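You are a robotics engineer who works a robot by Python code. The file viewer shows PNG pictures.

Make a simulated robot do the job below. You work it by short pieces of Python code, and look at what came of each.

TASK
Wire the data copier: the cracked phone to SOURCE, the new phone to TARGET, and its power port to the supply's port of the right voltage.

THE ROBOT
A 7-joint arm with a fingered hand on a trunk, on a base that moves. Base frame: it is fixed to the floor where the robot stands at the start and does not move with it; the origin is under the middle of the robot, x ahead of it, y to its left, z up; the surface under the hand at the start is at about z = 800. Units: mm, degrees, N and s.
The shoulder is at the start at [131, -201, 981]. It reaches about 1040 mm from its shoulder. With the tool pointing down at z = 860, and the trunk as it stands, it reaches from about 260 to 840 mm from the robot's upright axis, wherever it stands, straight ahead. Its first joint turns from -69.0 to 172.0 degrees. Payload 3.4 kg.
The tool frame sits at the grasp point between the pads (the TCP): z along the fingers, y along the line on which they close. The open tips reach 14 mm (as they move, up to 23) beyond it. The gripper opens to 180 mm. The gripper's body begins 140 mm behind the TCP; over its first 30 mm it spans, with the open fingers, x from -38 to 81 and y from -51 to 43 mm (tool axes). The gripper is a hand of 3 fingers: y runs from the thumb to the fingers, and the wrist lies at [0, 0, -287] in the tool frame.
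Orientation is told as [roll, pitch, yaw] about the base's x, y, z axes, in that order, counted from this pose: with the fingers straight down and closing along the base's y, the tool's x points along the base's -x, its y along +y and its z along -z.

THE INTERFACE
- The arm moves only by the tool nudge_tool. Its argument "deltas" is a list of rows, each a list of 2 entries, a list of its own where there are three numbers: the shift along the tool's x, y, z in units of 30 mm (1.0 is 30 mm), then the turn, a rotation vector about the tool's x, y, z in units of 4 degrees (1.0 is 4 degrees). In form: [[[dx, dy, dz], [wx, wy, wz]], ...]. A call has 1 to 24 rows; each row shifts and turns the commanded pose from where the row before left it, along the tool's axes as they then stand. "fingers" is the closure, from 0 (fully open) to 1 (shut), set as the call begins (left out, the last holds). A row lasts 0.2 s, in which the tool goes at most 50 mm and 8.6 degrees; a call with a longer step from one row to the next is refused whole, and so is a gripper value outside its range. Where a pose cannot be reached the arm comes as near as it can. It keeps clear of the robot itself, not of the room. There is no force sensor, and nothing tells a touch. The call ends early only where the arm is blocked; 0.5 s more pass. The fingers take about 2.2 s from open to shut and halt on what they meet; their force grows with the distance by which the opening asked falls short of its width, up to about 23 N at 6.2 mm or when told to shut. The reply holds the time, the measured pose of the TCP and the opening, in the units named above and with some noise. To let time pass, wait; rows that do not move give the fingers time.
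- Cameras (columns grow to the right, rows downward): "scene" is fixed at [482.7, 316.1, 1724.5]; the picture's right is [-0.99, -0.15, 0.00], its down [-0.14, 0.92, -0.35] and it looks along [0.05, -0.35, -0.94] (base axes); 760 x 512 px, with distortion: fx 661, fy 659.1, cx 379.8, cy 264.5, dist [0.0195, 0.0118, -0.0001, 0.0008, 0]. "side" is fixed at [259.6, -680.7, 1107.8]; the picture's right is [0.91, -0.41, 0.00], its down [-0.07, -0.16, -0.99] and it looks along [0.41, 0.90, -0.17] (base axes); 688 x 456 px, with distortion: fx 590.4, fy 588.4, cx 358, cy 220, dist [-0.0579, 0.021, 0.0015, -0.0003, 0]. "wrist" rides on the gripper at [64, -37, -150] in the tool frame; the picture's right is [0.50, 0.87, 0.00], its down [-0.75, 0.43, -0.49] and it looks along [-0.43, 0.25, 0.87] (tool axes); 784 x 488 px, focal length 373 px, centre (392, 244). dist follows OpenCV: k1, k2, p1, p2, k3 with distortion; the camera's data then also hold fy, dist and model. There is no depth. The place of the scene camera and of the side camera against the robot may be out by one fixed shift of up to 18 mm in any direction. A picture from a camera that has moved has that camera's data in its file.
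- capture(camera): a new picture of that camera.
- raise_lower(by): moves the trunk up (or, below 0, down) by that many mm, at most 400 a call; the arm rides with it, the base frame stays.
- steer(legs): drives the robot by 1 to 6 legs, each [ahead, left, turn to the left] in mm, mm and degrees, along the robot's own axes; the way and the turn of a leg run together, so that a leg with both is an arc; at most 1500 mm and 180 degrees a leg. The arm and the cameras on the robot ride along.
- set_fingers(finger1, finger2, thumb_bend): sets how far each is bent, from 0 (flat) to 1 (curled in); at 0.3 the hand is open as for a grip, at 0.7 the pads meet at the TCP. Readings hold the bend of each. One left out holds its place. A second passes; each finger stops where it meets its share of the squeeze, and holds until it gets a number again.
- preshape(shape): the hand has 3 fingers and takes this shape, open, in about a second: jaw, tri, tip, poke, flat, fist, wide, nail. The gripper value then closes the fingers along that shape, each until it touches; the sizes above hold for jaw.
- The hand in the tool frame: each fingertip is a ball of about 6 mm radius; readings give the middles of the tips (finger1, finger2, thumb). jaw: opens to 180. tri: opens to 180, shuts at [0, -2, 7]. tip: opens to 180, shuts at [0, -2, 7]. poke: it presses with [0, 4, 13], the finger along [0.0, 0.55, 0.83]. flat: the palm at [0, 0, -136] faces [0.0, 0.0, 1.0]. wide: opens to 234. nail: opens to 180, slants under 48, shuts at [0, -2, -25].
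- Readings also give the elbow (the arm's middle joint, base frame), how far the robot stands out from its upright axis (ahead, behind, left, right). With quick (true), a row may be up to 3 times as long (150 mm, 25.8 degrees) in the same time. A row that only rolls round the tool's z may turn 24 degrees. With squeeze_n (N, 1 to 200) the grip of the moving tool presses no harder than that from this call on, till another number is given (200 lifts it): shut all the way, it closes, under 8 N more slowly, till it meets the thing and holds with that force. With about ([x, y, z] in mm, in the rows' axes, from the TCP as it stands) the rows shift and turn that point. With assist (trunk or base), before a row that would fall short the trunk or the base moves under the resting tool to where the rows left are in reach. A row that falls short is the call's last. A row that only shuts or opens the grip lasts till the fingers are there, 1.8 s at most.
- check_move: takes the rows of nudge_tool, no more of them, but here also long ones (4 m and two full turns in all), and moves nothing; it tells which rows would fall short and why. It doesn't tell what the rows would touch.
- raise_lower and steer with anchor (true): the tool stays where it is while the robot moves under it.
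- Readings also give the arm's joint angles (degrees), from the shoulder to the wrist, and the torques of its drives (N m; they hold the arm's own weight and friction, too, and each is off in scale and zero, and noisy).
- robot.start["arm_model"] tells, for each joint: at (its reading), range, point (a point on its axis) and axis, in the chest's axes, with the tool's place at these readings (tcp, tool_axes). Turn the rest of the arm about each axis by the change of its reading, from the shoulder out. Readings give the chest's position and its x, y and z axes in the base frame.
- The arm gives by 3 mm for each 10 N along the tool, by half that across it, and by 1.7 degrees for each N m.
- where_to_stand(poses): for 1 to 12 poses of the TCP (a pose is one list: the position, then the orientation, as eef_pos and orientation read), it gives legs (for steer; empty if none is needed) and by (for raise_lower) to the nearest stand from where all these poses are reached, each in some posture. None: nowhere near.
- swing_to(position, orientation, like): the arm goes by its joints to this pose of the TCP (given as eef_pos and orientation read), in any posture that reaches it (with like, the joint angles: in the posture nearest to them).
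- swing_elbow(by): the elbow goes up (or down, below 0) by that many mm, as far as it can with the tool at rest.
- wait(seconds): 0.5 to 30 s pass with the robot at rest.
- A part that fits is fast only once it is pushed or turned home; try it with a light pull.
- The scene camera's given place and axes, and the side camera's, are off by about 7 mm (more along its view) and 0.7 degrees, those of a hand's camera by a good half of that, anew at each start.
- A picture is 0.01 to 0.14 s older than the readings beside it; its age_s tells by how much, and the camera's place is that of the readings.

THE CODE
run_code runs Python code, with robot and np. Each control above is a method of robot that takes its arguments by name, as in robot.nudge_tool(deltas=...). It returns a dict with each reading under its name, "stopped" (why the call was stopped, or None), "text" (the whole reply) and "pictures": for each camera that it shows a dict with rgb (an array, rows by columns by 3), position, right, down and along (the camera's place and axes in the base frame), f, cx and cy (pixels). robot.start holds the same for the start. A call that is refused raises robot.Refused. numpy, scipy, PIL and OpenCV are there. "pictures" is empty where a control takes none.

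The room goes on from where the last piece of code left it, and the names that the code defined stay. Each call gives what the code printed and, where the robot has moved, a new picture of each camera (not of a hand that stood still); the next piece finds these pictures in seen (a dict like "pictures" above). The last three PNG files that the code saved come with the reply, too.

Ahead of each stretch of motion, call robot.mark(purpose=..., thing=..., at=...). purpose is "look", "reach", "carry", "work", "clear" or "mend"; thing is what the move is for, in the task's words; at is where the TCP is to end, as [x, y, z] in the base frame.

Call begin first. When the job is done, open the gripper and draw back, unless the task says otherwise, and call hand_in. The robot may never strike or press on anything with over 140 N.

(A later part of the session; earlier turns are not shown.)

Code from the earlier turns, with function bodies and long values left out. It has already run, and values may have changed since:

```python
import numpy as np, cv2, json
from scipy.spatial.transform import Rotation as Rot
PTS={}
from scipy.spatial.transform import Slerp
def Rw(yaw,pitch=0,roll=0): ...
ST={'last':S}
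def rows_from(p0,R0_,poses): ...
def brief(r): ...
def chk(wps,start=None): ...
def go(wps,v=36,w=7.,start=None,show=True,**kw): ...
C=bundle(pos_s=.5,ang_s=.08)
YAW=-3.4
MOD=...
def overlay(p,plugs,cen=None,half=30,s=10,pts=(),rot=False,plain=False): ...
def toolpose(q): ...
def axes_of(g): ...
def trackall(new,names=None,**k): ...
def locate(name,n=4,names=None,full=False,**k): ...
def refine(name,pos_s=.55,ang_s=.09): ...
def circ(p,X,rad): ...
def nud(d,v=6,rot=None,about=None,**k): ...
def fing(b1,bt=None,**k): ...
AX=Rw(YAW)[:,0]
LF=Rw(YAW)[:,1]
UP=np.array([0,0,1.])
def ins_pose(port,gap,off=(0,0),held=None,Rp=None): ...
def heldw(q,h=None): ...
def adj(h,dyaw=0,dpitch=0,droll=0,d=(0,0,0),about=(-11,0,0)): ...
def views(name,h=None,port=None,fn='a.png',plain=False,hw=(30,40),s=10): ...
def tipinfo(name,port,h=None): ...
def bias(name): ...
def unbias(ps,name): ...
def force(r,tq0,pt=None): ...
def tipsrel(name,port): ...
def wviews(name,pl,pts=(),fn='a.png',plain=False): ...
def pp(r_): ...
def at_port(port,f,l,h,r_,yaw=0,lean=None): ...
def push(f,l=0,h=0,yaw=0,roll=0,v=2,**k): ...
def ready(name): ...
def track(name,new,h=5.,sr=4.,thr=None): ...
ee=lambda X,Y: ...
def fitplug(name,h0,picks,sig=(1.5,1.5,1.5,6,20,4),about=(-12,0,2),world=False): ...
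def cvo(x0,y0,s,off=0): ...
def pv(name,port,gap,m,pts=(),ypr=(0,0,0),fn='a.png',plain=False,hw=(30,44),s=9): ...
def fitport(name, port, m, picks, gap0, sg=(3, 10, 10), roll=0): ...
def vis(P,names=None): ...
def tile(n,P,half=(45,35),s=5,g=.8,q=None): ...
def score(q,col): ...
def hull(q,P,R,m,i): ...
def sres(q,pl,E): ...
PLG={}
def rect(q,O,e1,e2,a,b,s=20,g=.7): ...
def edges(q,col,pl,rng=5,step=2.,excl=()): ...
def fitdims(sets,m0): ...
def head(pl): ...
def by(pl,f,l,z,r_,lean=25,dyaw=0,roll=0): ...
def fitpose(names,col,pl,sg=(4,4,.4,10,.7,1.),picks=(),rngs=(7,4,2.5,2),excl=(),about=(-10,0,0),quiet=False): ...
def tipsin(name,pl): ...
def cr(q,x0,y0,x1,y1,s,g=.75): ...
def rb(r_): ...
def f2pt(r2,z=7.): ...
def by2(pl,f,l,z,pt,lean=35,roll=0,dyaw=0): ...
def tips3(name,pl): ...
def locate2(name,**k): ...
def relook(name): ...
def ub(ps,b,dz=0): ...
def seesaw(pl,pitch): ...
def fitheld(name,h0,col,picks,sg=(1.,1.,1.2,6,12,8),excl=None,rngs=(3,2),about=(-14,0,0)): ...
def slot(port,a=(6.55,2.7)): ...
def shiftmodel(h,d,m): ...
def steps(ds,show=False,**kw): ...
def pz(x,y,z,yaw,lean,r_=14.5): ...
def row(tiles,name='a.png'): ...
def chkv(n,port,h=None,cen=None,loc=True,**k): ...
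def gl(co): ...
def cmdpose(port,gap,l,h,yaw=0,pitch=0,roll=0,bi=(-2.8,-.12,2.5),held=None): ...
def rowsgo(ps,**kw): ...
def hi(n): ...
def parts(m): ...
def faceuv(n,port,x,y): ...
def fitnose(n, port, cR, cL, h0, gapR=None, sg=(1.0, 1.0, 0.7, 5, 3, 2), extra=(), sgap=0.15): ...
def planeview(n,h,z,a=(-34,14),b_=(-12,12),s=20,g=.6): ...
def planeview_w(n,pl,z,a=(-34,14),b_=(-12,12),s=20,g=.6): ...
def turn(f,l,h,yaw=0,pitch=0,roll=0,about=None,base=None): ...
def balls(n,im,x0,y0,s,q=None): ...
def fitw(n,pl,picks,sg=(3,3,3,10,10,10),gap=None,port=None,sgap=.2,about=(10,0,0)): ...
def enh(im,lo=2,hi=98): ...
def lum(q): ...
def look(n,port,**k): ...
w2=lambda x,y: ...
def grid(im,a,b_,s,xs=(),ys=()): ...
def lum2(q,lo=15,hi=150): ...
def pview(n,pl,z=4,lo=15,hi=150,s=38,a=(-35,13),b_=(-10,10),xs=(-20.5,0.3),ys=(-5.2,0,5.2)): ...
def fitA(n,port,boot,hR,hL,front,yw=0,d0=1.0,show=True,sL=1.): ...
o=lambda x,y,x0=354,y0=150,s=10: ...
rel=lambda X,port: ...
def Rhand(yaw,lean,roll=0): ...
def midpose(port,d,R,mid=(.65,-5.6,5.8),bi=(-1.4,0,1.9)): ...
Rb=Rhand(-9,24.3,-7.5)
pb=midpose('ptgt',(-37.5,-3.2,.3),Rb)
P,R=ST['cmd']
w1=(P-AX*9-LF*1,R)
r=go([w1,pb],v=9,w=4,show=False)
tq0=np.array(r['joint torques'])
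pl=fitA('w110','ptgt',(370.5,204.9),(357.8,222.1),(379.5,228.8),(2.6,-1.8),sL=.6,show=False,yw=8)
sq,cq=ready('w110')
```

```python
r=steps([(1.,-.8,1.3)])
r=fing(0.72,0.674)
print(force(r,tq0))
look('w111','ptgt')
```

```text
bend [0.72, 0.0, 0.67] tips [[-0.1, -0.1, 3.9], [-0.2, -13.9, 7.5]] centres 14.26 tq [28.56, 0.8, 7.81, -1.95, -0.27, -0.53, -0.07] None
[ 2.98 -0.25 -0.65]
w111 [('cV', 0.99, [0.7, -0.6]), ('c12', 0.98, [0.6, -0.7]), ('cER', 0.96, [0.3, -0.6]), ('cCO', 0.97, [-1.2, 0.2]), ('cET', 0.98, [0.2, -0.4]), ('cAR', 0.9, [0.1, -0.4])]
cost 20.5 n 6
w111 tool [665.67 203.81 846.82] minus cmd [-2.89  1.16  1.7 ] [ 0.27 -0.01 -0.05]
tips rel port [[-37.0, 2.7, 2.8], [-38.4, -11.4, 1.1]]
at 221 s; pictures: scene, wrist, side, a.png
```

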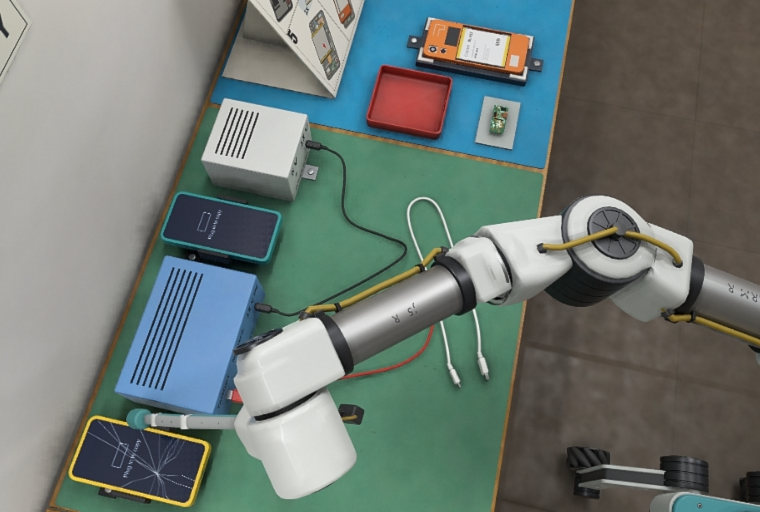

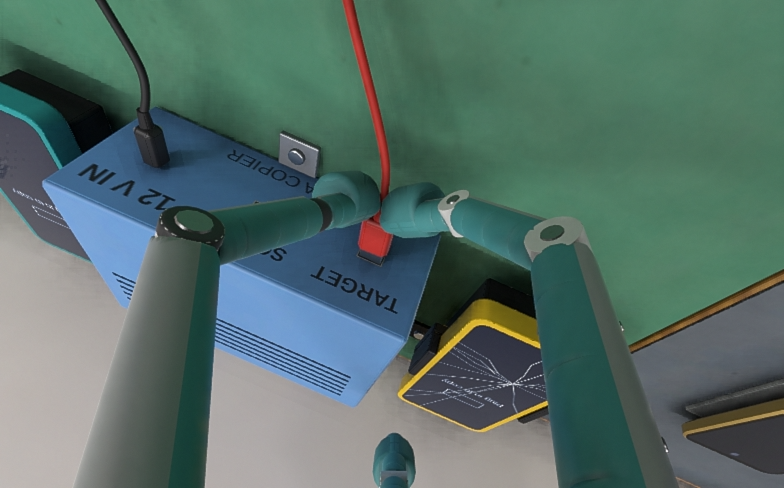

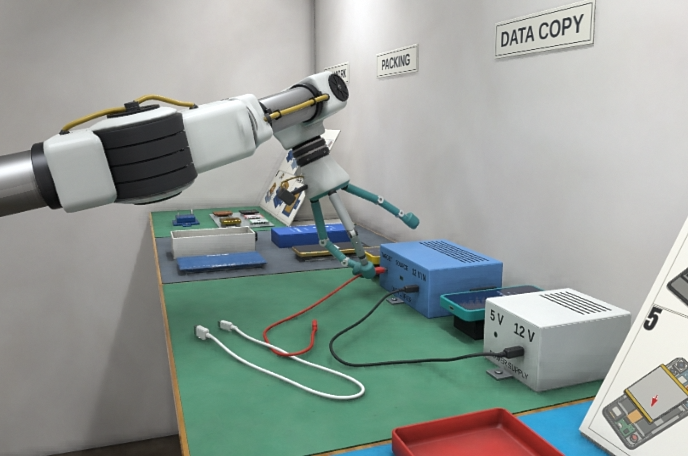

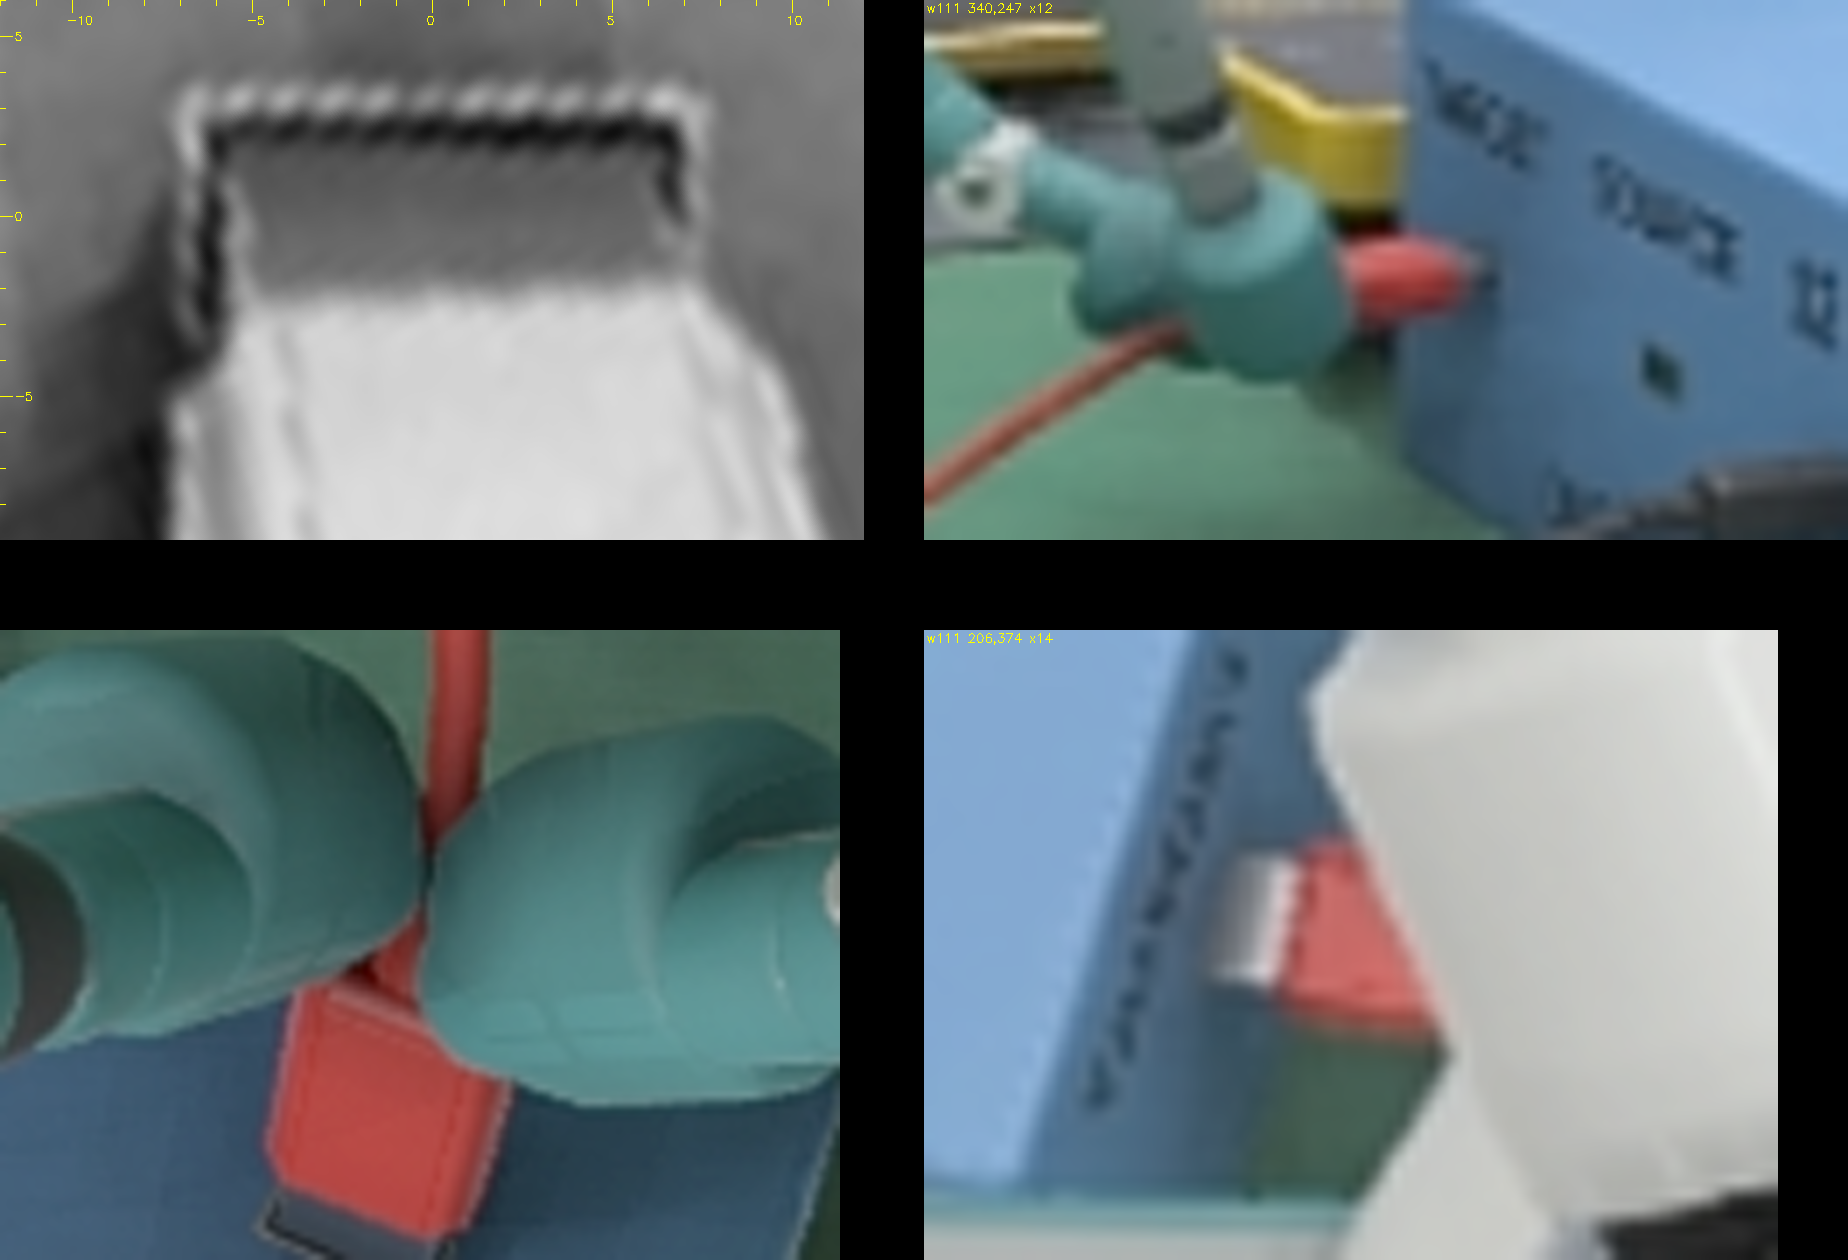

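```python
robot.mark(purpose='work',thing='red big plug into TARGET',at=(ST['cmd'][0]+AX*14+LF*4).round(0).tolist())
r=steps([(1.5,2.8,-1.),(3.5,4.8,-1.5),(8.5,5.0,-1.5),(14,5.0,-1.3)])
print(force(r,tq0),r['fingertips'],r['bend'])
look('w112','ptgt')
```

```text
[14.58  1.94 -1.77] [[2.1, 3.0, 3.3], [-118.4, 68.9, -16.1], [0.2, -11.5, 7.1]] [0.71, 0.0, 0.67]
w112 [('psrc', 0.98, [-3.9, -1.4]), ('cV', 0.99, [-1.7, -1.4]), ('c12', 0.98, [-1.6, -1.4]), ('cER', 0.95, [-1.6, -1.9]), ('cCO', 0.96, [-2.9, -1.1]), ('cET', 0.97, [-0.9, -1.0]), ('cAR', 0.91, [-0.8, -1.0])]
cost 79.3 n 7
w112 tool [675.03 206.37 846.46] minus cmd [-7.79 -0.44  2.64] [ 0.35  0.25 -0.27]
tips rel port [[-29.3, 9.2, 1.7], [-29.3, -5.8, 0.7]]
at 222 s; pictures: scene, wrist, side, a.png
```

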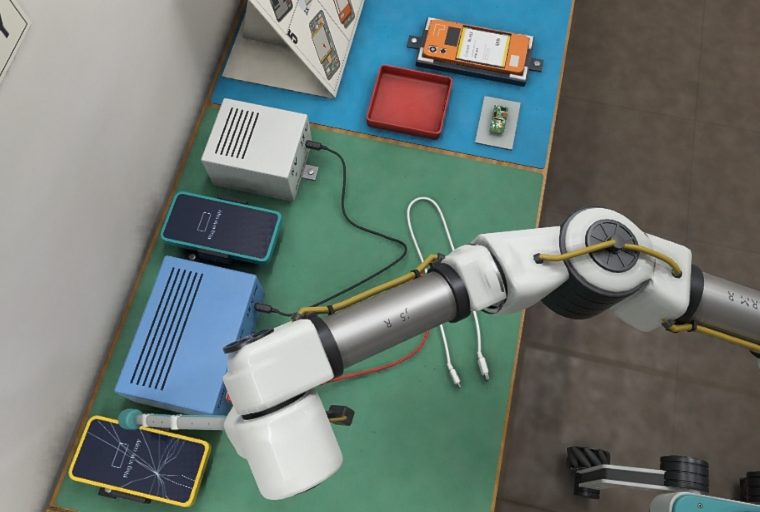

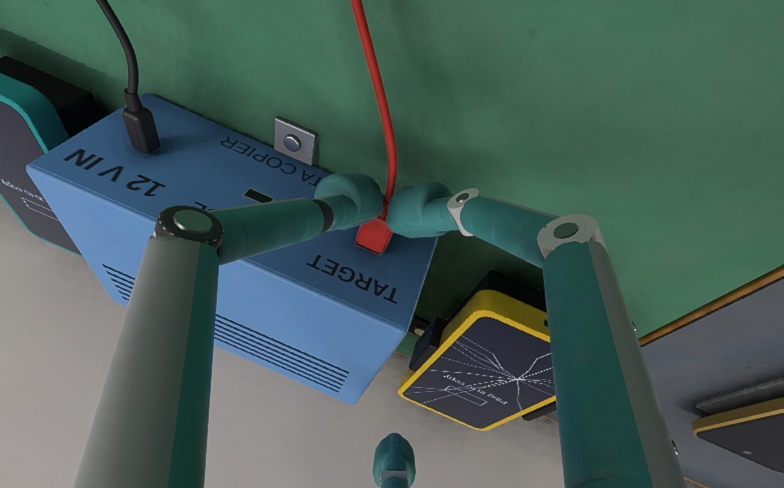

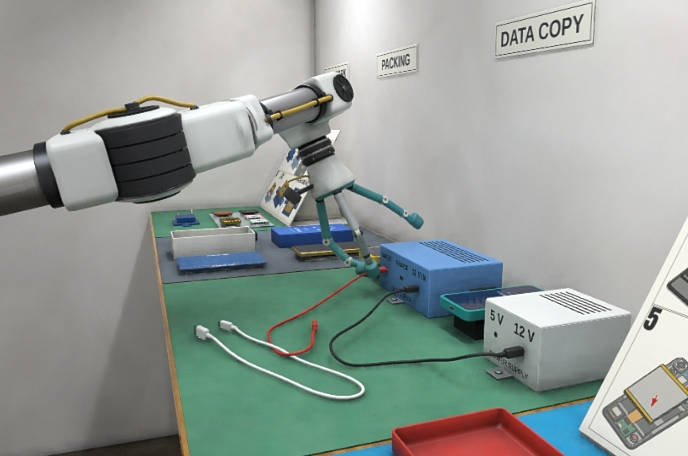

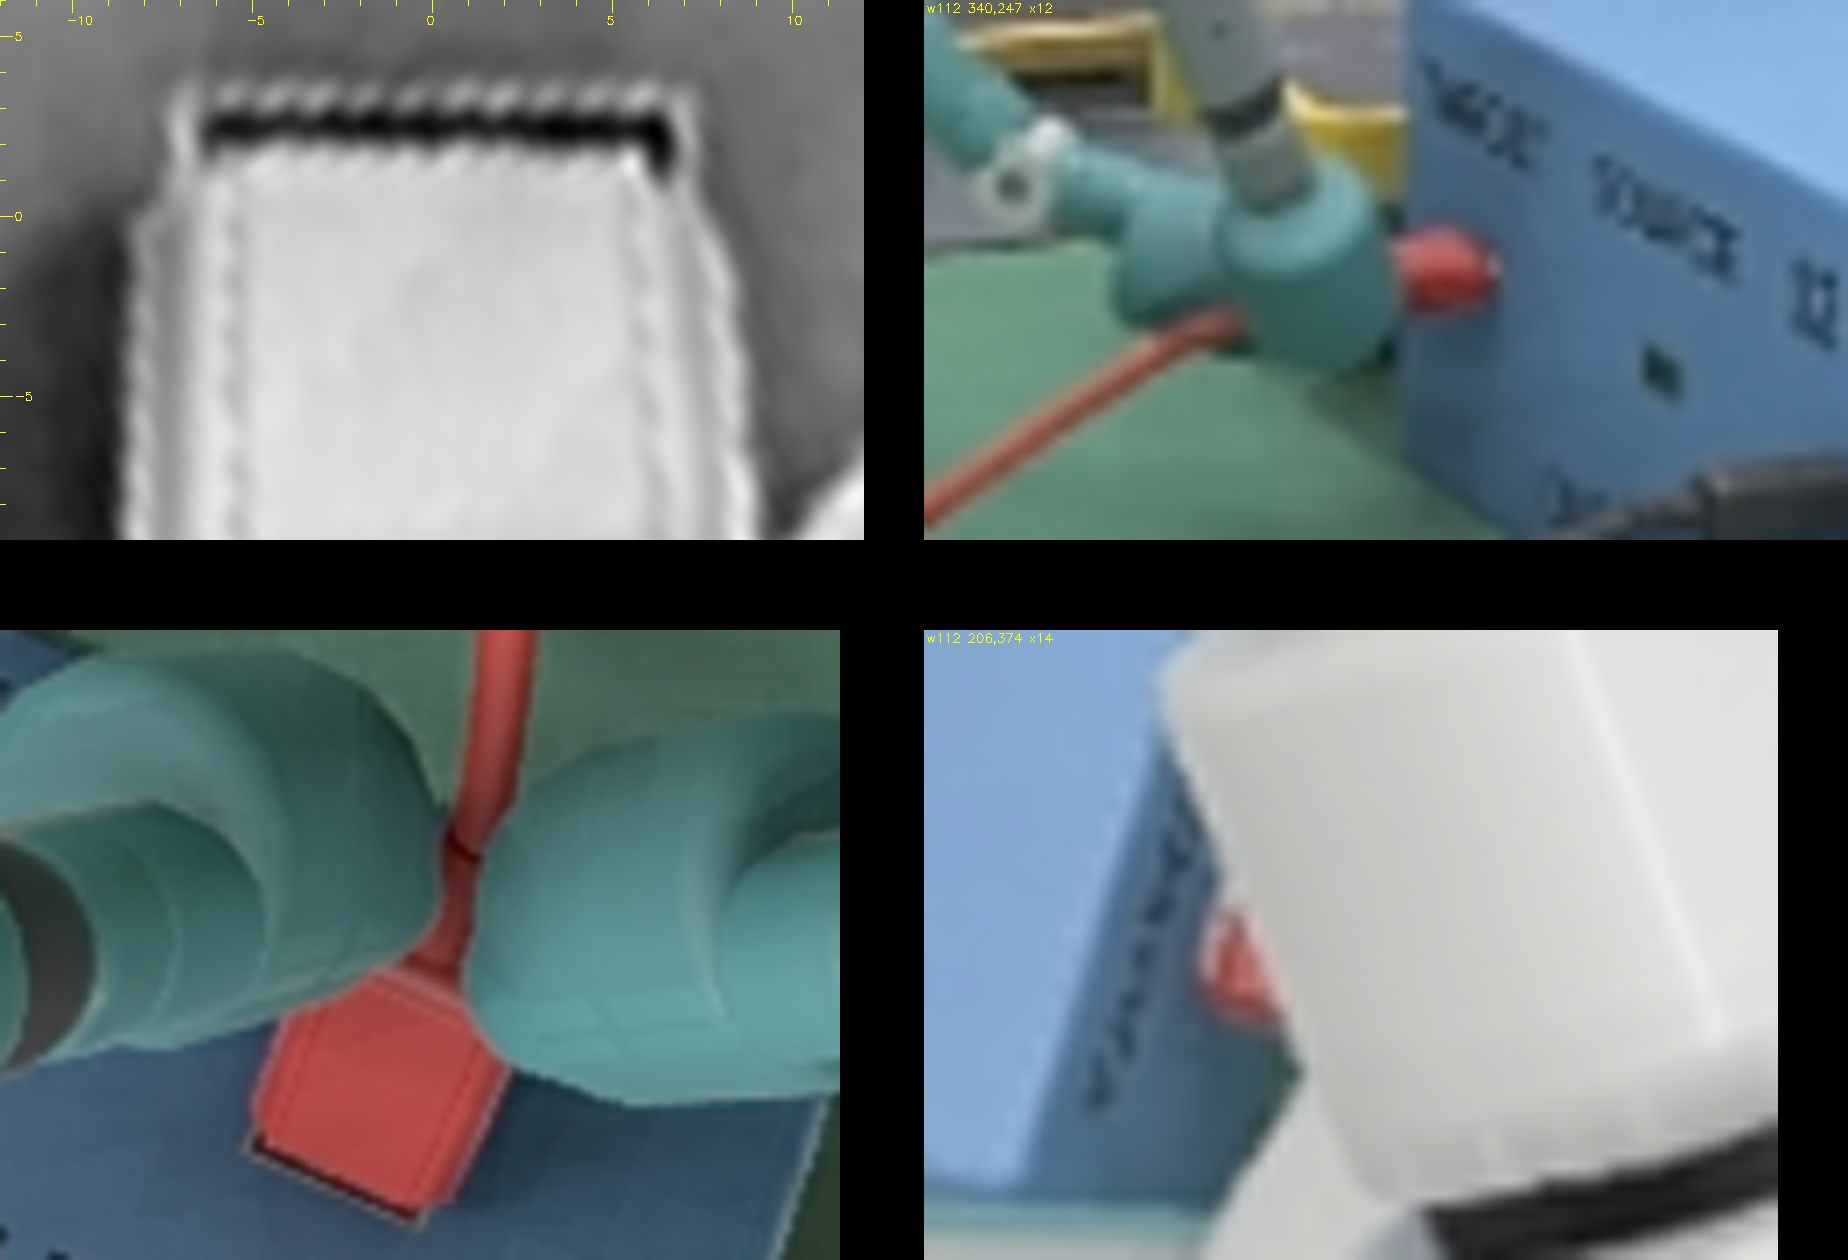

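```python
r=steps([(4.,-.5,-.3)])
print(force(r,tq0),r['fingertips'],r['bend'])
look('w113','ptgt')
```

```text
[21.3  -0.44 -3.71] [[3.4, -2.5, 6.3], [-118.4, 68.9, -16.1], [-0.1, -16.6, 9.2]] [0.71, 0.0, 0.67]
w113 [('psrc', 0.98, [-2.0, 0.1]), ('cV', 0.99, [1.3, -0.0]), ('c12', 0.98, [1.1, -0.1]), ('cER', 0.96, [0.7, 0.2]), ('cCO', 0.95, [-1.1, 0.9]), ('cET', 0.97, [0.1, 0.1]), ('cAR', 0.91, [-0.2, 0.1])]
cost 79.5 n 7
w113 tool [676.3  209.39 847.27] minus cmd [-10.49   3.32   3.75] [ 0.36  0.49 -0.26]
tips rel port [[-29.5, 6.6, -0.1], [-28.2, -8.1, 0.3]]
at 223 s; pictures: scene, wrist, side, a.png
```

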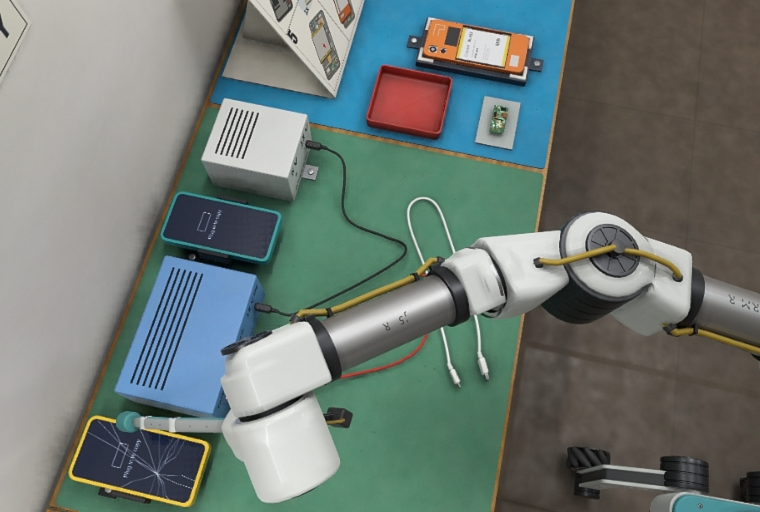

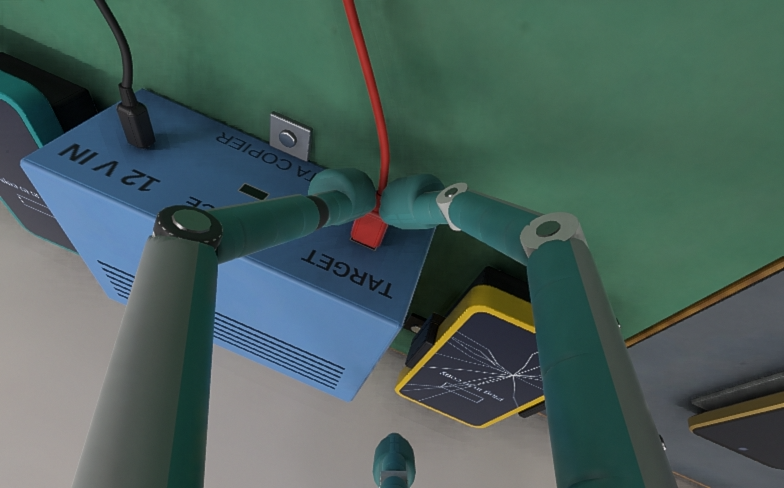

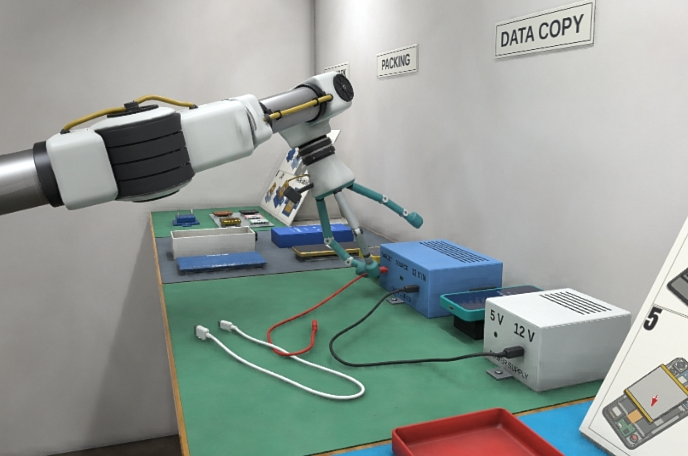

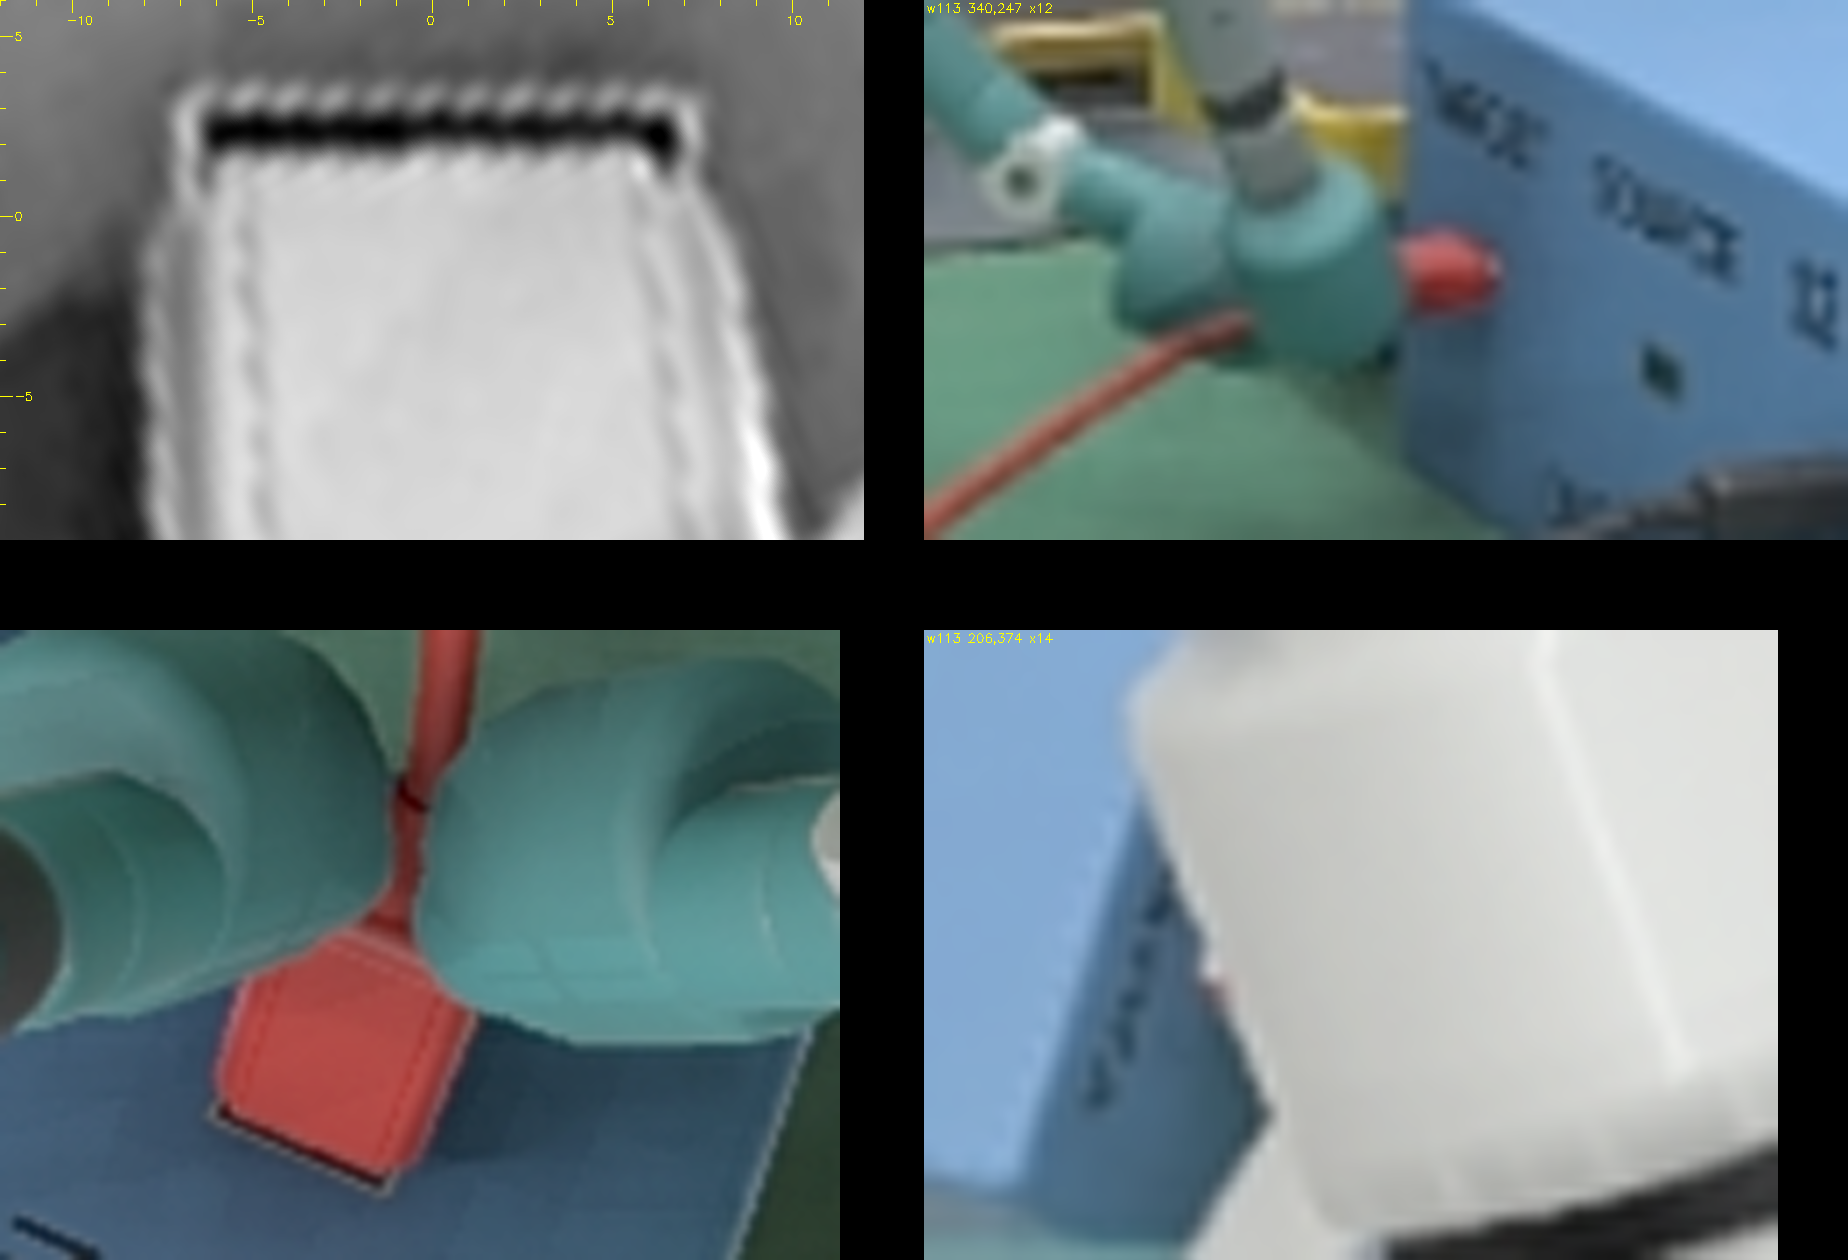

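```python
robot.mark(purpose='clear',thing='red big plug in TARGET',at=(ST['cmd'][0]-AX*10).round(0).tolist())
r=steps([(-5,0,.3),(-9.5,.3,.8)])
r=fing(0.635,0.635)
import linecache
ks=sorted([k for k in linecache.cache if k.startswith('code')],key=lambda s:int(s[4:]))
print(ks[-1])
hits=[k for k in ks if 'by2(' in ''.join(linecache.cache[k][2])]
print(hits)
locate2('w114')
```

```text
bend [0.63, 0.0, 0.63] tips [[19.6, 11.9, 7.7], [-0.2, -23.6, 7.1]] centres 40.65 tq [28.46, 0.7, 7.6, -1.09, 0.26, -0.08, -0.05] None
code208
['code98', 'code110', 'code111', 'code154', 'code208']
w114 [('cV', 0.98, [0.1, -0.8]), ('c12', 0.98, [0.1, -0.9]), ('cER', 0.96, [-0.2, -0.9]), ('cCO', 0.96, [-1.8, -0.1]), ('cET', 0.98, [-0.3, -0.6]), ('cAR', 0.91, [-0.4, -0.7])]
cost 22.2 n 6
w114 tool [675.06 206.76 845.75] minus cmd [-2.27 -0.18  1.43] [ 0.28 -0.11 -0.02]
at 225 s; pictures: scene, wrist, side
```

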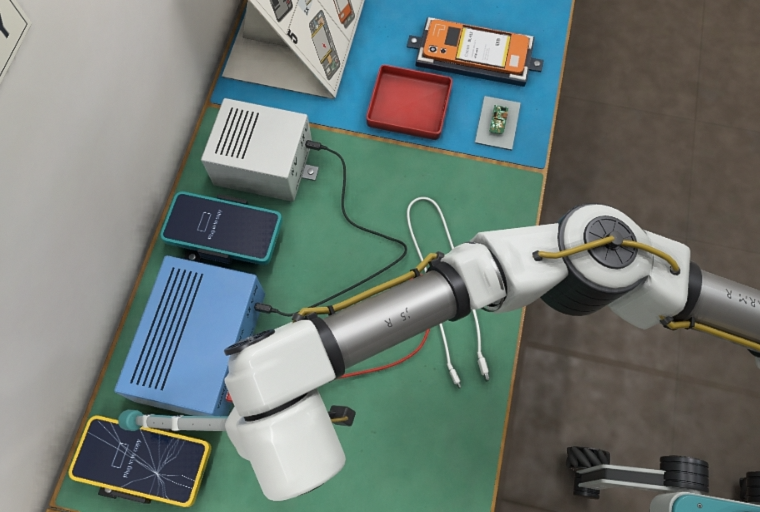

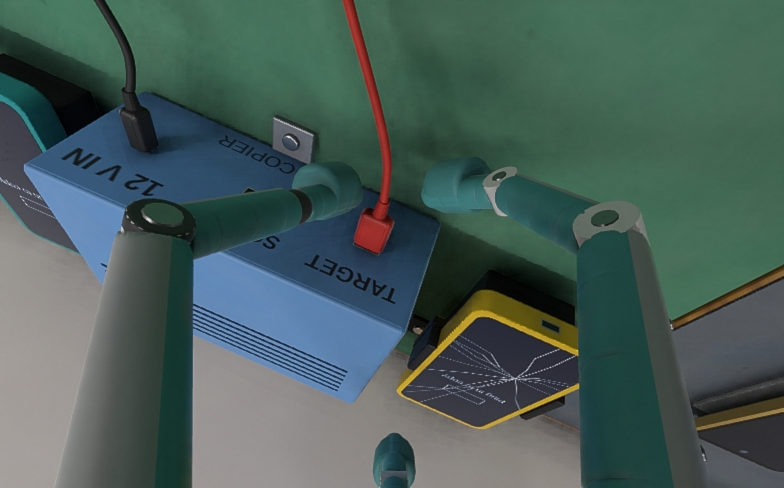

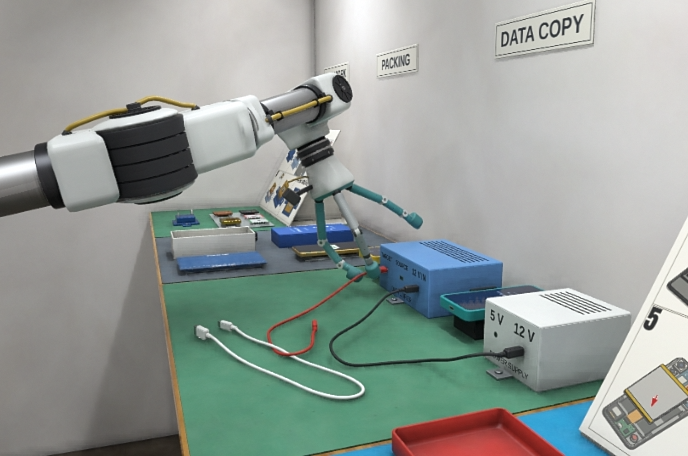

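```python
g=PLG['rC']; print(g[0],Rot.from_matrix(g[1]).as_euler('ZYX',degrees=True),g[2],MOD['C'])
sq,cq=ready('w114'); _,cq9=ready('w109')
row([overlay(sq,[g],half=(26,26),s=12),overlay(cq9,[g],half=(26,26),s=12),overlay(cq9,[g],half=(26,26),s=12,plain=True)])
print({k:np.round(v).tolist() for k,v in PTS.items()})
F2=f2pt(13.6,7.)
a=by2(g,-7,10.5,35,F2,lean=7)
P,R=ST['cmd']; sl=Slerp([0,1],Rot.from_matrix([R,a[1]]))
wps=[(P+UP*42-AX*22,sl(.05).as_matrix()),(np.array([585,140,885.]),sl(.6).as_matrix()),a]
chk(wps+[by2(g,5,-10,10,F2,lean=7)],ST['cmd'])
```

```text
[528.83  76.89 806.54] [70.05  0.33 90.2 ] {'L': np.float64(19.04986783662693), 'W': np.float64(11.93889895089541), 'H': np.float64(7.370974525402069), 'c': np.float64(3.207511633134887), 'cr': np.float64(2.0878696932548335), 'ci': np.float64(1.3866403474005502), 'sl': 8.0, 'sw': 8.3, 'sh': 2.5, 'round': False} {'L': np.float64(19.04986783662693), 'W': np.float64(11.93889895089541), 'H': np.float64(7.370974525402069), 'c': np.float64(3.207511633134887), 'cr': np.float64(2.0878696932548335), 'ci': np.float64(1.3866403474005502), 'sl': 8.0, 'sw': 8.3, 'sh': 2.5, 'round': False}
{'s_tfr': [680.0, -218.0, 877.0], 's_tfl': [686.0, -110.0, 877.0], 's_tbr': [807.0, -224.0, 877.0], 's_tbl': [814.0, -117.0, 877.0], 'p12': [681.0, -190.0, 841.0], 'p5': [683.0, -136.0, 841.0], 's_screw': [670.0, -163.0, 807.0], 's_bfr': [682.0, -217.0, 801.0], 's_bfl': [686.0, -111.0, 801.0], 'c_tfr': [696.0, 42.0, 877.0], 'c_tfl': [706.0, 229.0, 877.0], 'c_bfr': [696.0, 42.0, 801.0], 'c_tbr': [823.0, 34.0, 877.0], 'c_tbl': [834.0, 222.0, 877.0], 'pin': [696.0, 74.0, 841.0], 'psrc': [700.0, 136.0, 841.0], 'ptgt': [704.0, 198.0, 841.0], 'c_screw': [688.0, 136.0, 807.0], 'pyel': [710.0, 301.0, 841.0], 'k1tip': [537.0, 174.0, 807.0], 'k2tip':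 [496.0, 174.0, 807.0], 'rstip': [532.0, 84.0, 810.0], 'rbtip': [494.0, 99.0, 813.0], 'dot1': [439.0, 111.0, 801.0], 'dot2': [453.0, 109.0, 801.0], 'padA': [362.0, -344.0, 804.0], 'padB': [367.0, -255.0, 804.0], 'padC': [426.0, -258.0, 804.0], 'padD': [421.0, -347.0, 804.0], 'dot3': [526.0, -182.0, 801.0], 'k1c': [537.0, 153.0, 807.0], 'k2c': [496.0, 153.0, 808.0], 'wbc': [374.0, 97.0, 810.0], 'wsc': [410.0, 115.0, 809.0], 'cV': [696.0, 73.0, 863.0], 'c12': [697.0, 89.0, 862.0], 'cCE': [699.0, 123.0, 862.0], 'cER': [698.0, 108.0, 815.0], 'cCO': [701.0, 136.0, 811.0], 'cDA': [702.0, 164.0, 815.0], 'cET': [703.0, 183.0, 863.0], 'cAR': [704.0, 206.0, 863.0], 'dot4': [456.0, 132.0, 800.0], 'sV': [680.0, -203.0, 864.0], 's12': [681.0, -182.0, 861.0], 's5': [684.0, -128.0, 862.0], 's5V': [683.0, -144.0, 863.0], 'sPO': [685.0, -133.0, 813.0], 'sLY': [681.0, -192.0, 812.0], 'pteal': [690.0, -28.0, 841.0]}
every row is in reach
fingertips at the last pose, as now bent (base frame): [[513.0, 62.0, 809.0], [581.0, 191.0, 850.0], [550.0, 48.0, 809.0]]
at 225 s; pictures: scene, wrist, side, a.png
```

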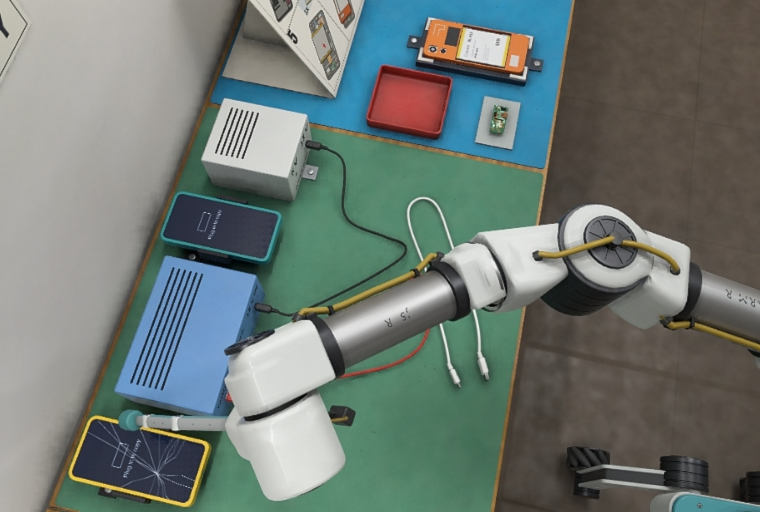

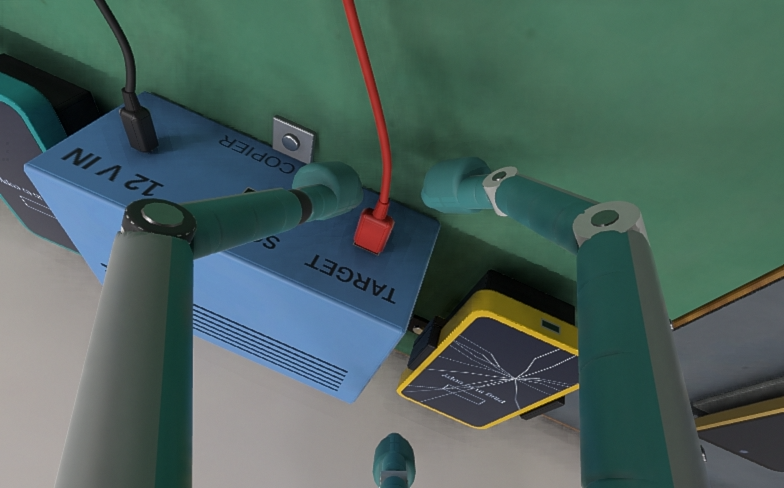

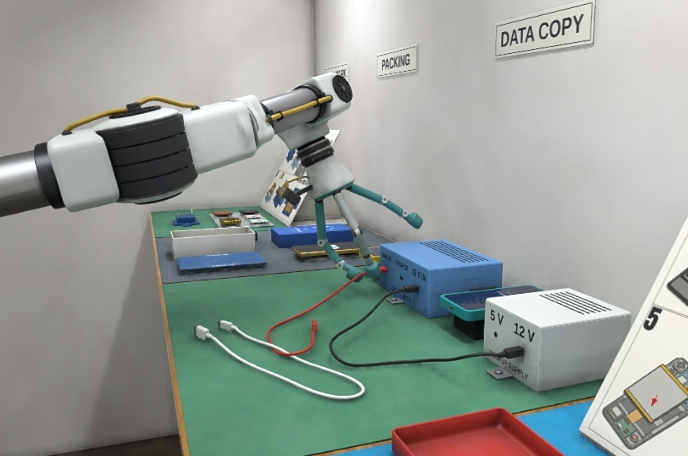

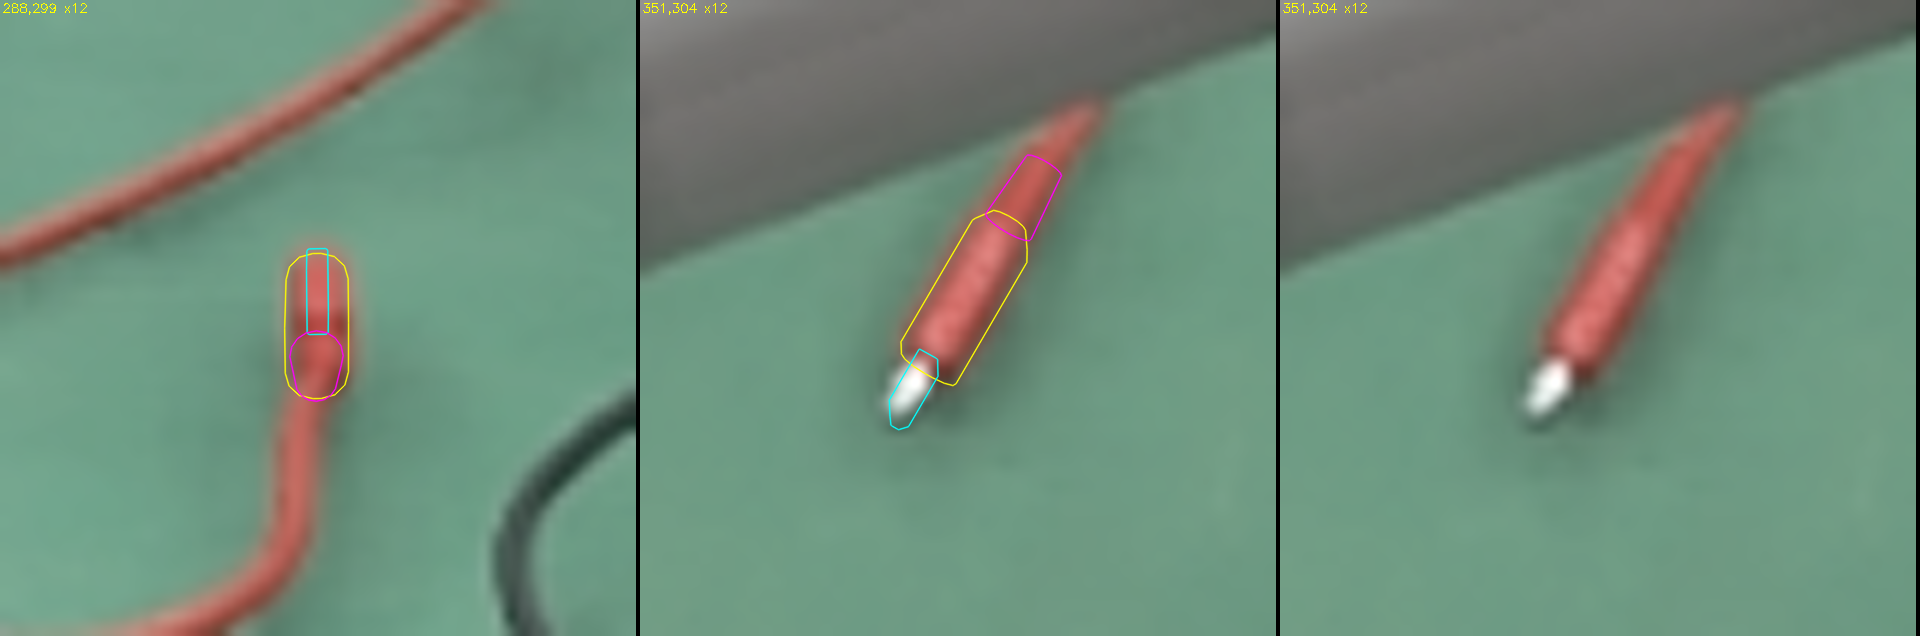

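```python
robot.mark(purpose='reach',thing='red data cable, small plug',at=a[0].round(0).tolist())
wps=[(P+UP*48-AX*20,sl(.03).as_matrix()),(np.array([590,140,888.]),sl(.55).as_matrix()),a]
r=go(wps,v=22,w=5.5,fingers=0.88)
r=robot.set_fingers(finger1=0.645,thumb_bend=0.625,finger2=0.672); ST['last']=r; brief(r)
locate2('w115'); T=tips3('w115',g)
sq,cq=ready('w115')
row([overlay(C['w115'],[g],half=(60,70),s=6,pts=T,cen=(385,215)),overlay(C['w115'],[g],half=(26,42),s=10,plain=True),overlay(sq,[g],half=(30,40),s=10,pts=T)])
```

```text
rows 16 err [-0.68 -0.8  -0.09] [ 0.2  -0.41 -0.18]
{'stopped': None, 'clock': 229.0, 'eef_pos': [511.0, 59.6, 841.2], 'orientation': [3.4, -6.5, 39.7], 'bend': [0.65, 0.65, 0.65], 'fingertips': [[15.6, 8.4, 6.9], [-15.2, 9.4, 7.7], [0.1, -18.8, 6.7]], 'joint angles': [119.2, 45.9, -78.8, 76.0, -84.8, 101.1, 81.8], 'joint torques': [23.91, -0.9, 8.87, -0.97, 0.74, 0.04, -0.07], 'elbow': [217.3, -171.8, 1024.2]}
{'stopped': None, 'clock': 229.8, 'eef_pos': [511.2, 59.5, 841.4], 'orientation': [3.4, -6.4, 39.7], 'bend': [0.64, 0.67, 0.62], 'fingertips': [[17.6, 9.9, 6.4], [-10.6, 6.5, 7.4], [0.1, -23.9, 8.4]], 'joint angles': [119.2, 45.9, -78.8, 76.0, -84.8, 101.1, 81.8], 'joint torques': [23.34, -1.66, 9.03, -0.89, 0.67, -0.02, -0.04], 'elbow': [219.7, -168.3, 1024.6]}
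w115 [('cV', 0.96, [-0.4, -1.3]), ('cDA', 0.94, [-0.6, -1.5]), ('dot4', 0.85, [-0.2, -1.3])]
cost 2.0 n 3
w115 tool [510.81  60.45 842.92] minus cmd [-0.87  0.05  1.64] [ 0.25 -0.37 -0.15]
f1,f2,thumb (fwd,left,over mat) [[-30.9, 28.7, 34.2], [-8.3, 11.6, 36.2], [-32.5, -9.3, 32.1]]
at 230 s; pictures: scene, wrist, side, a.png
```

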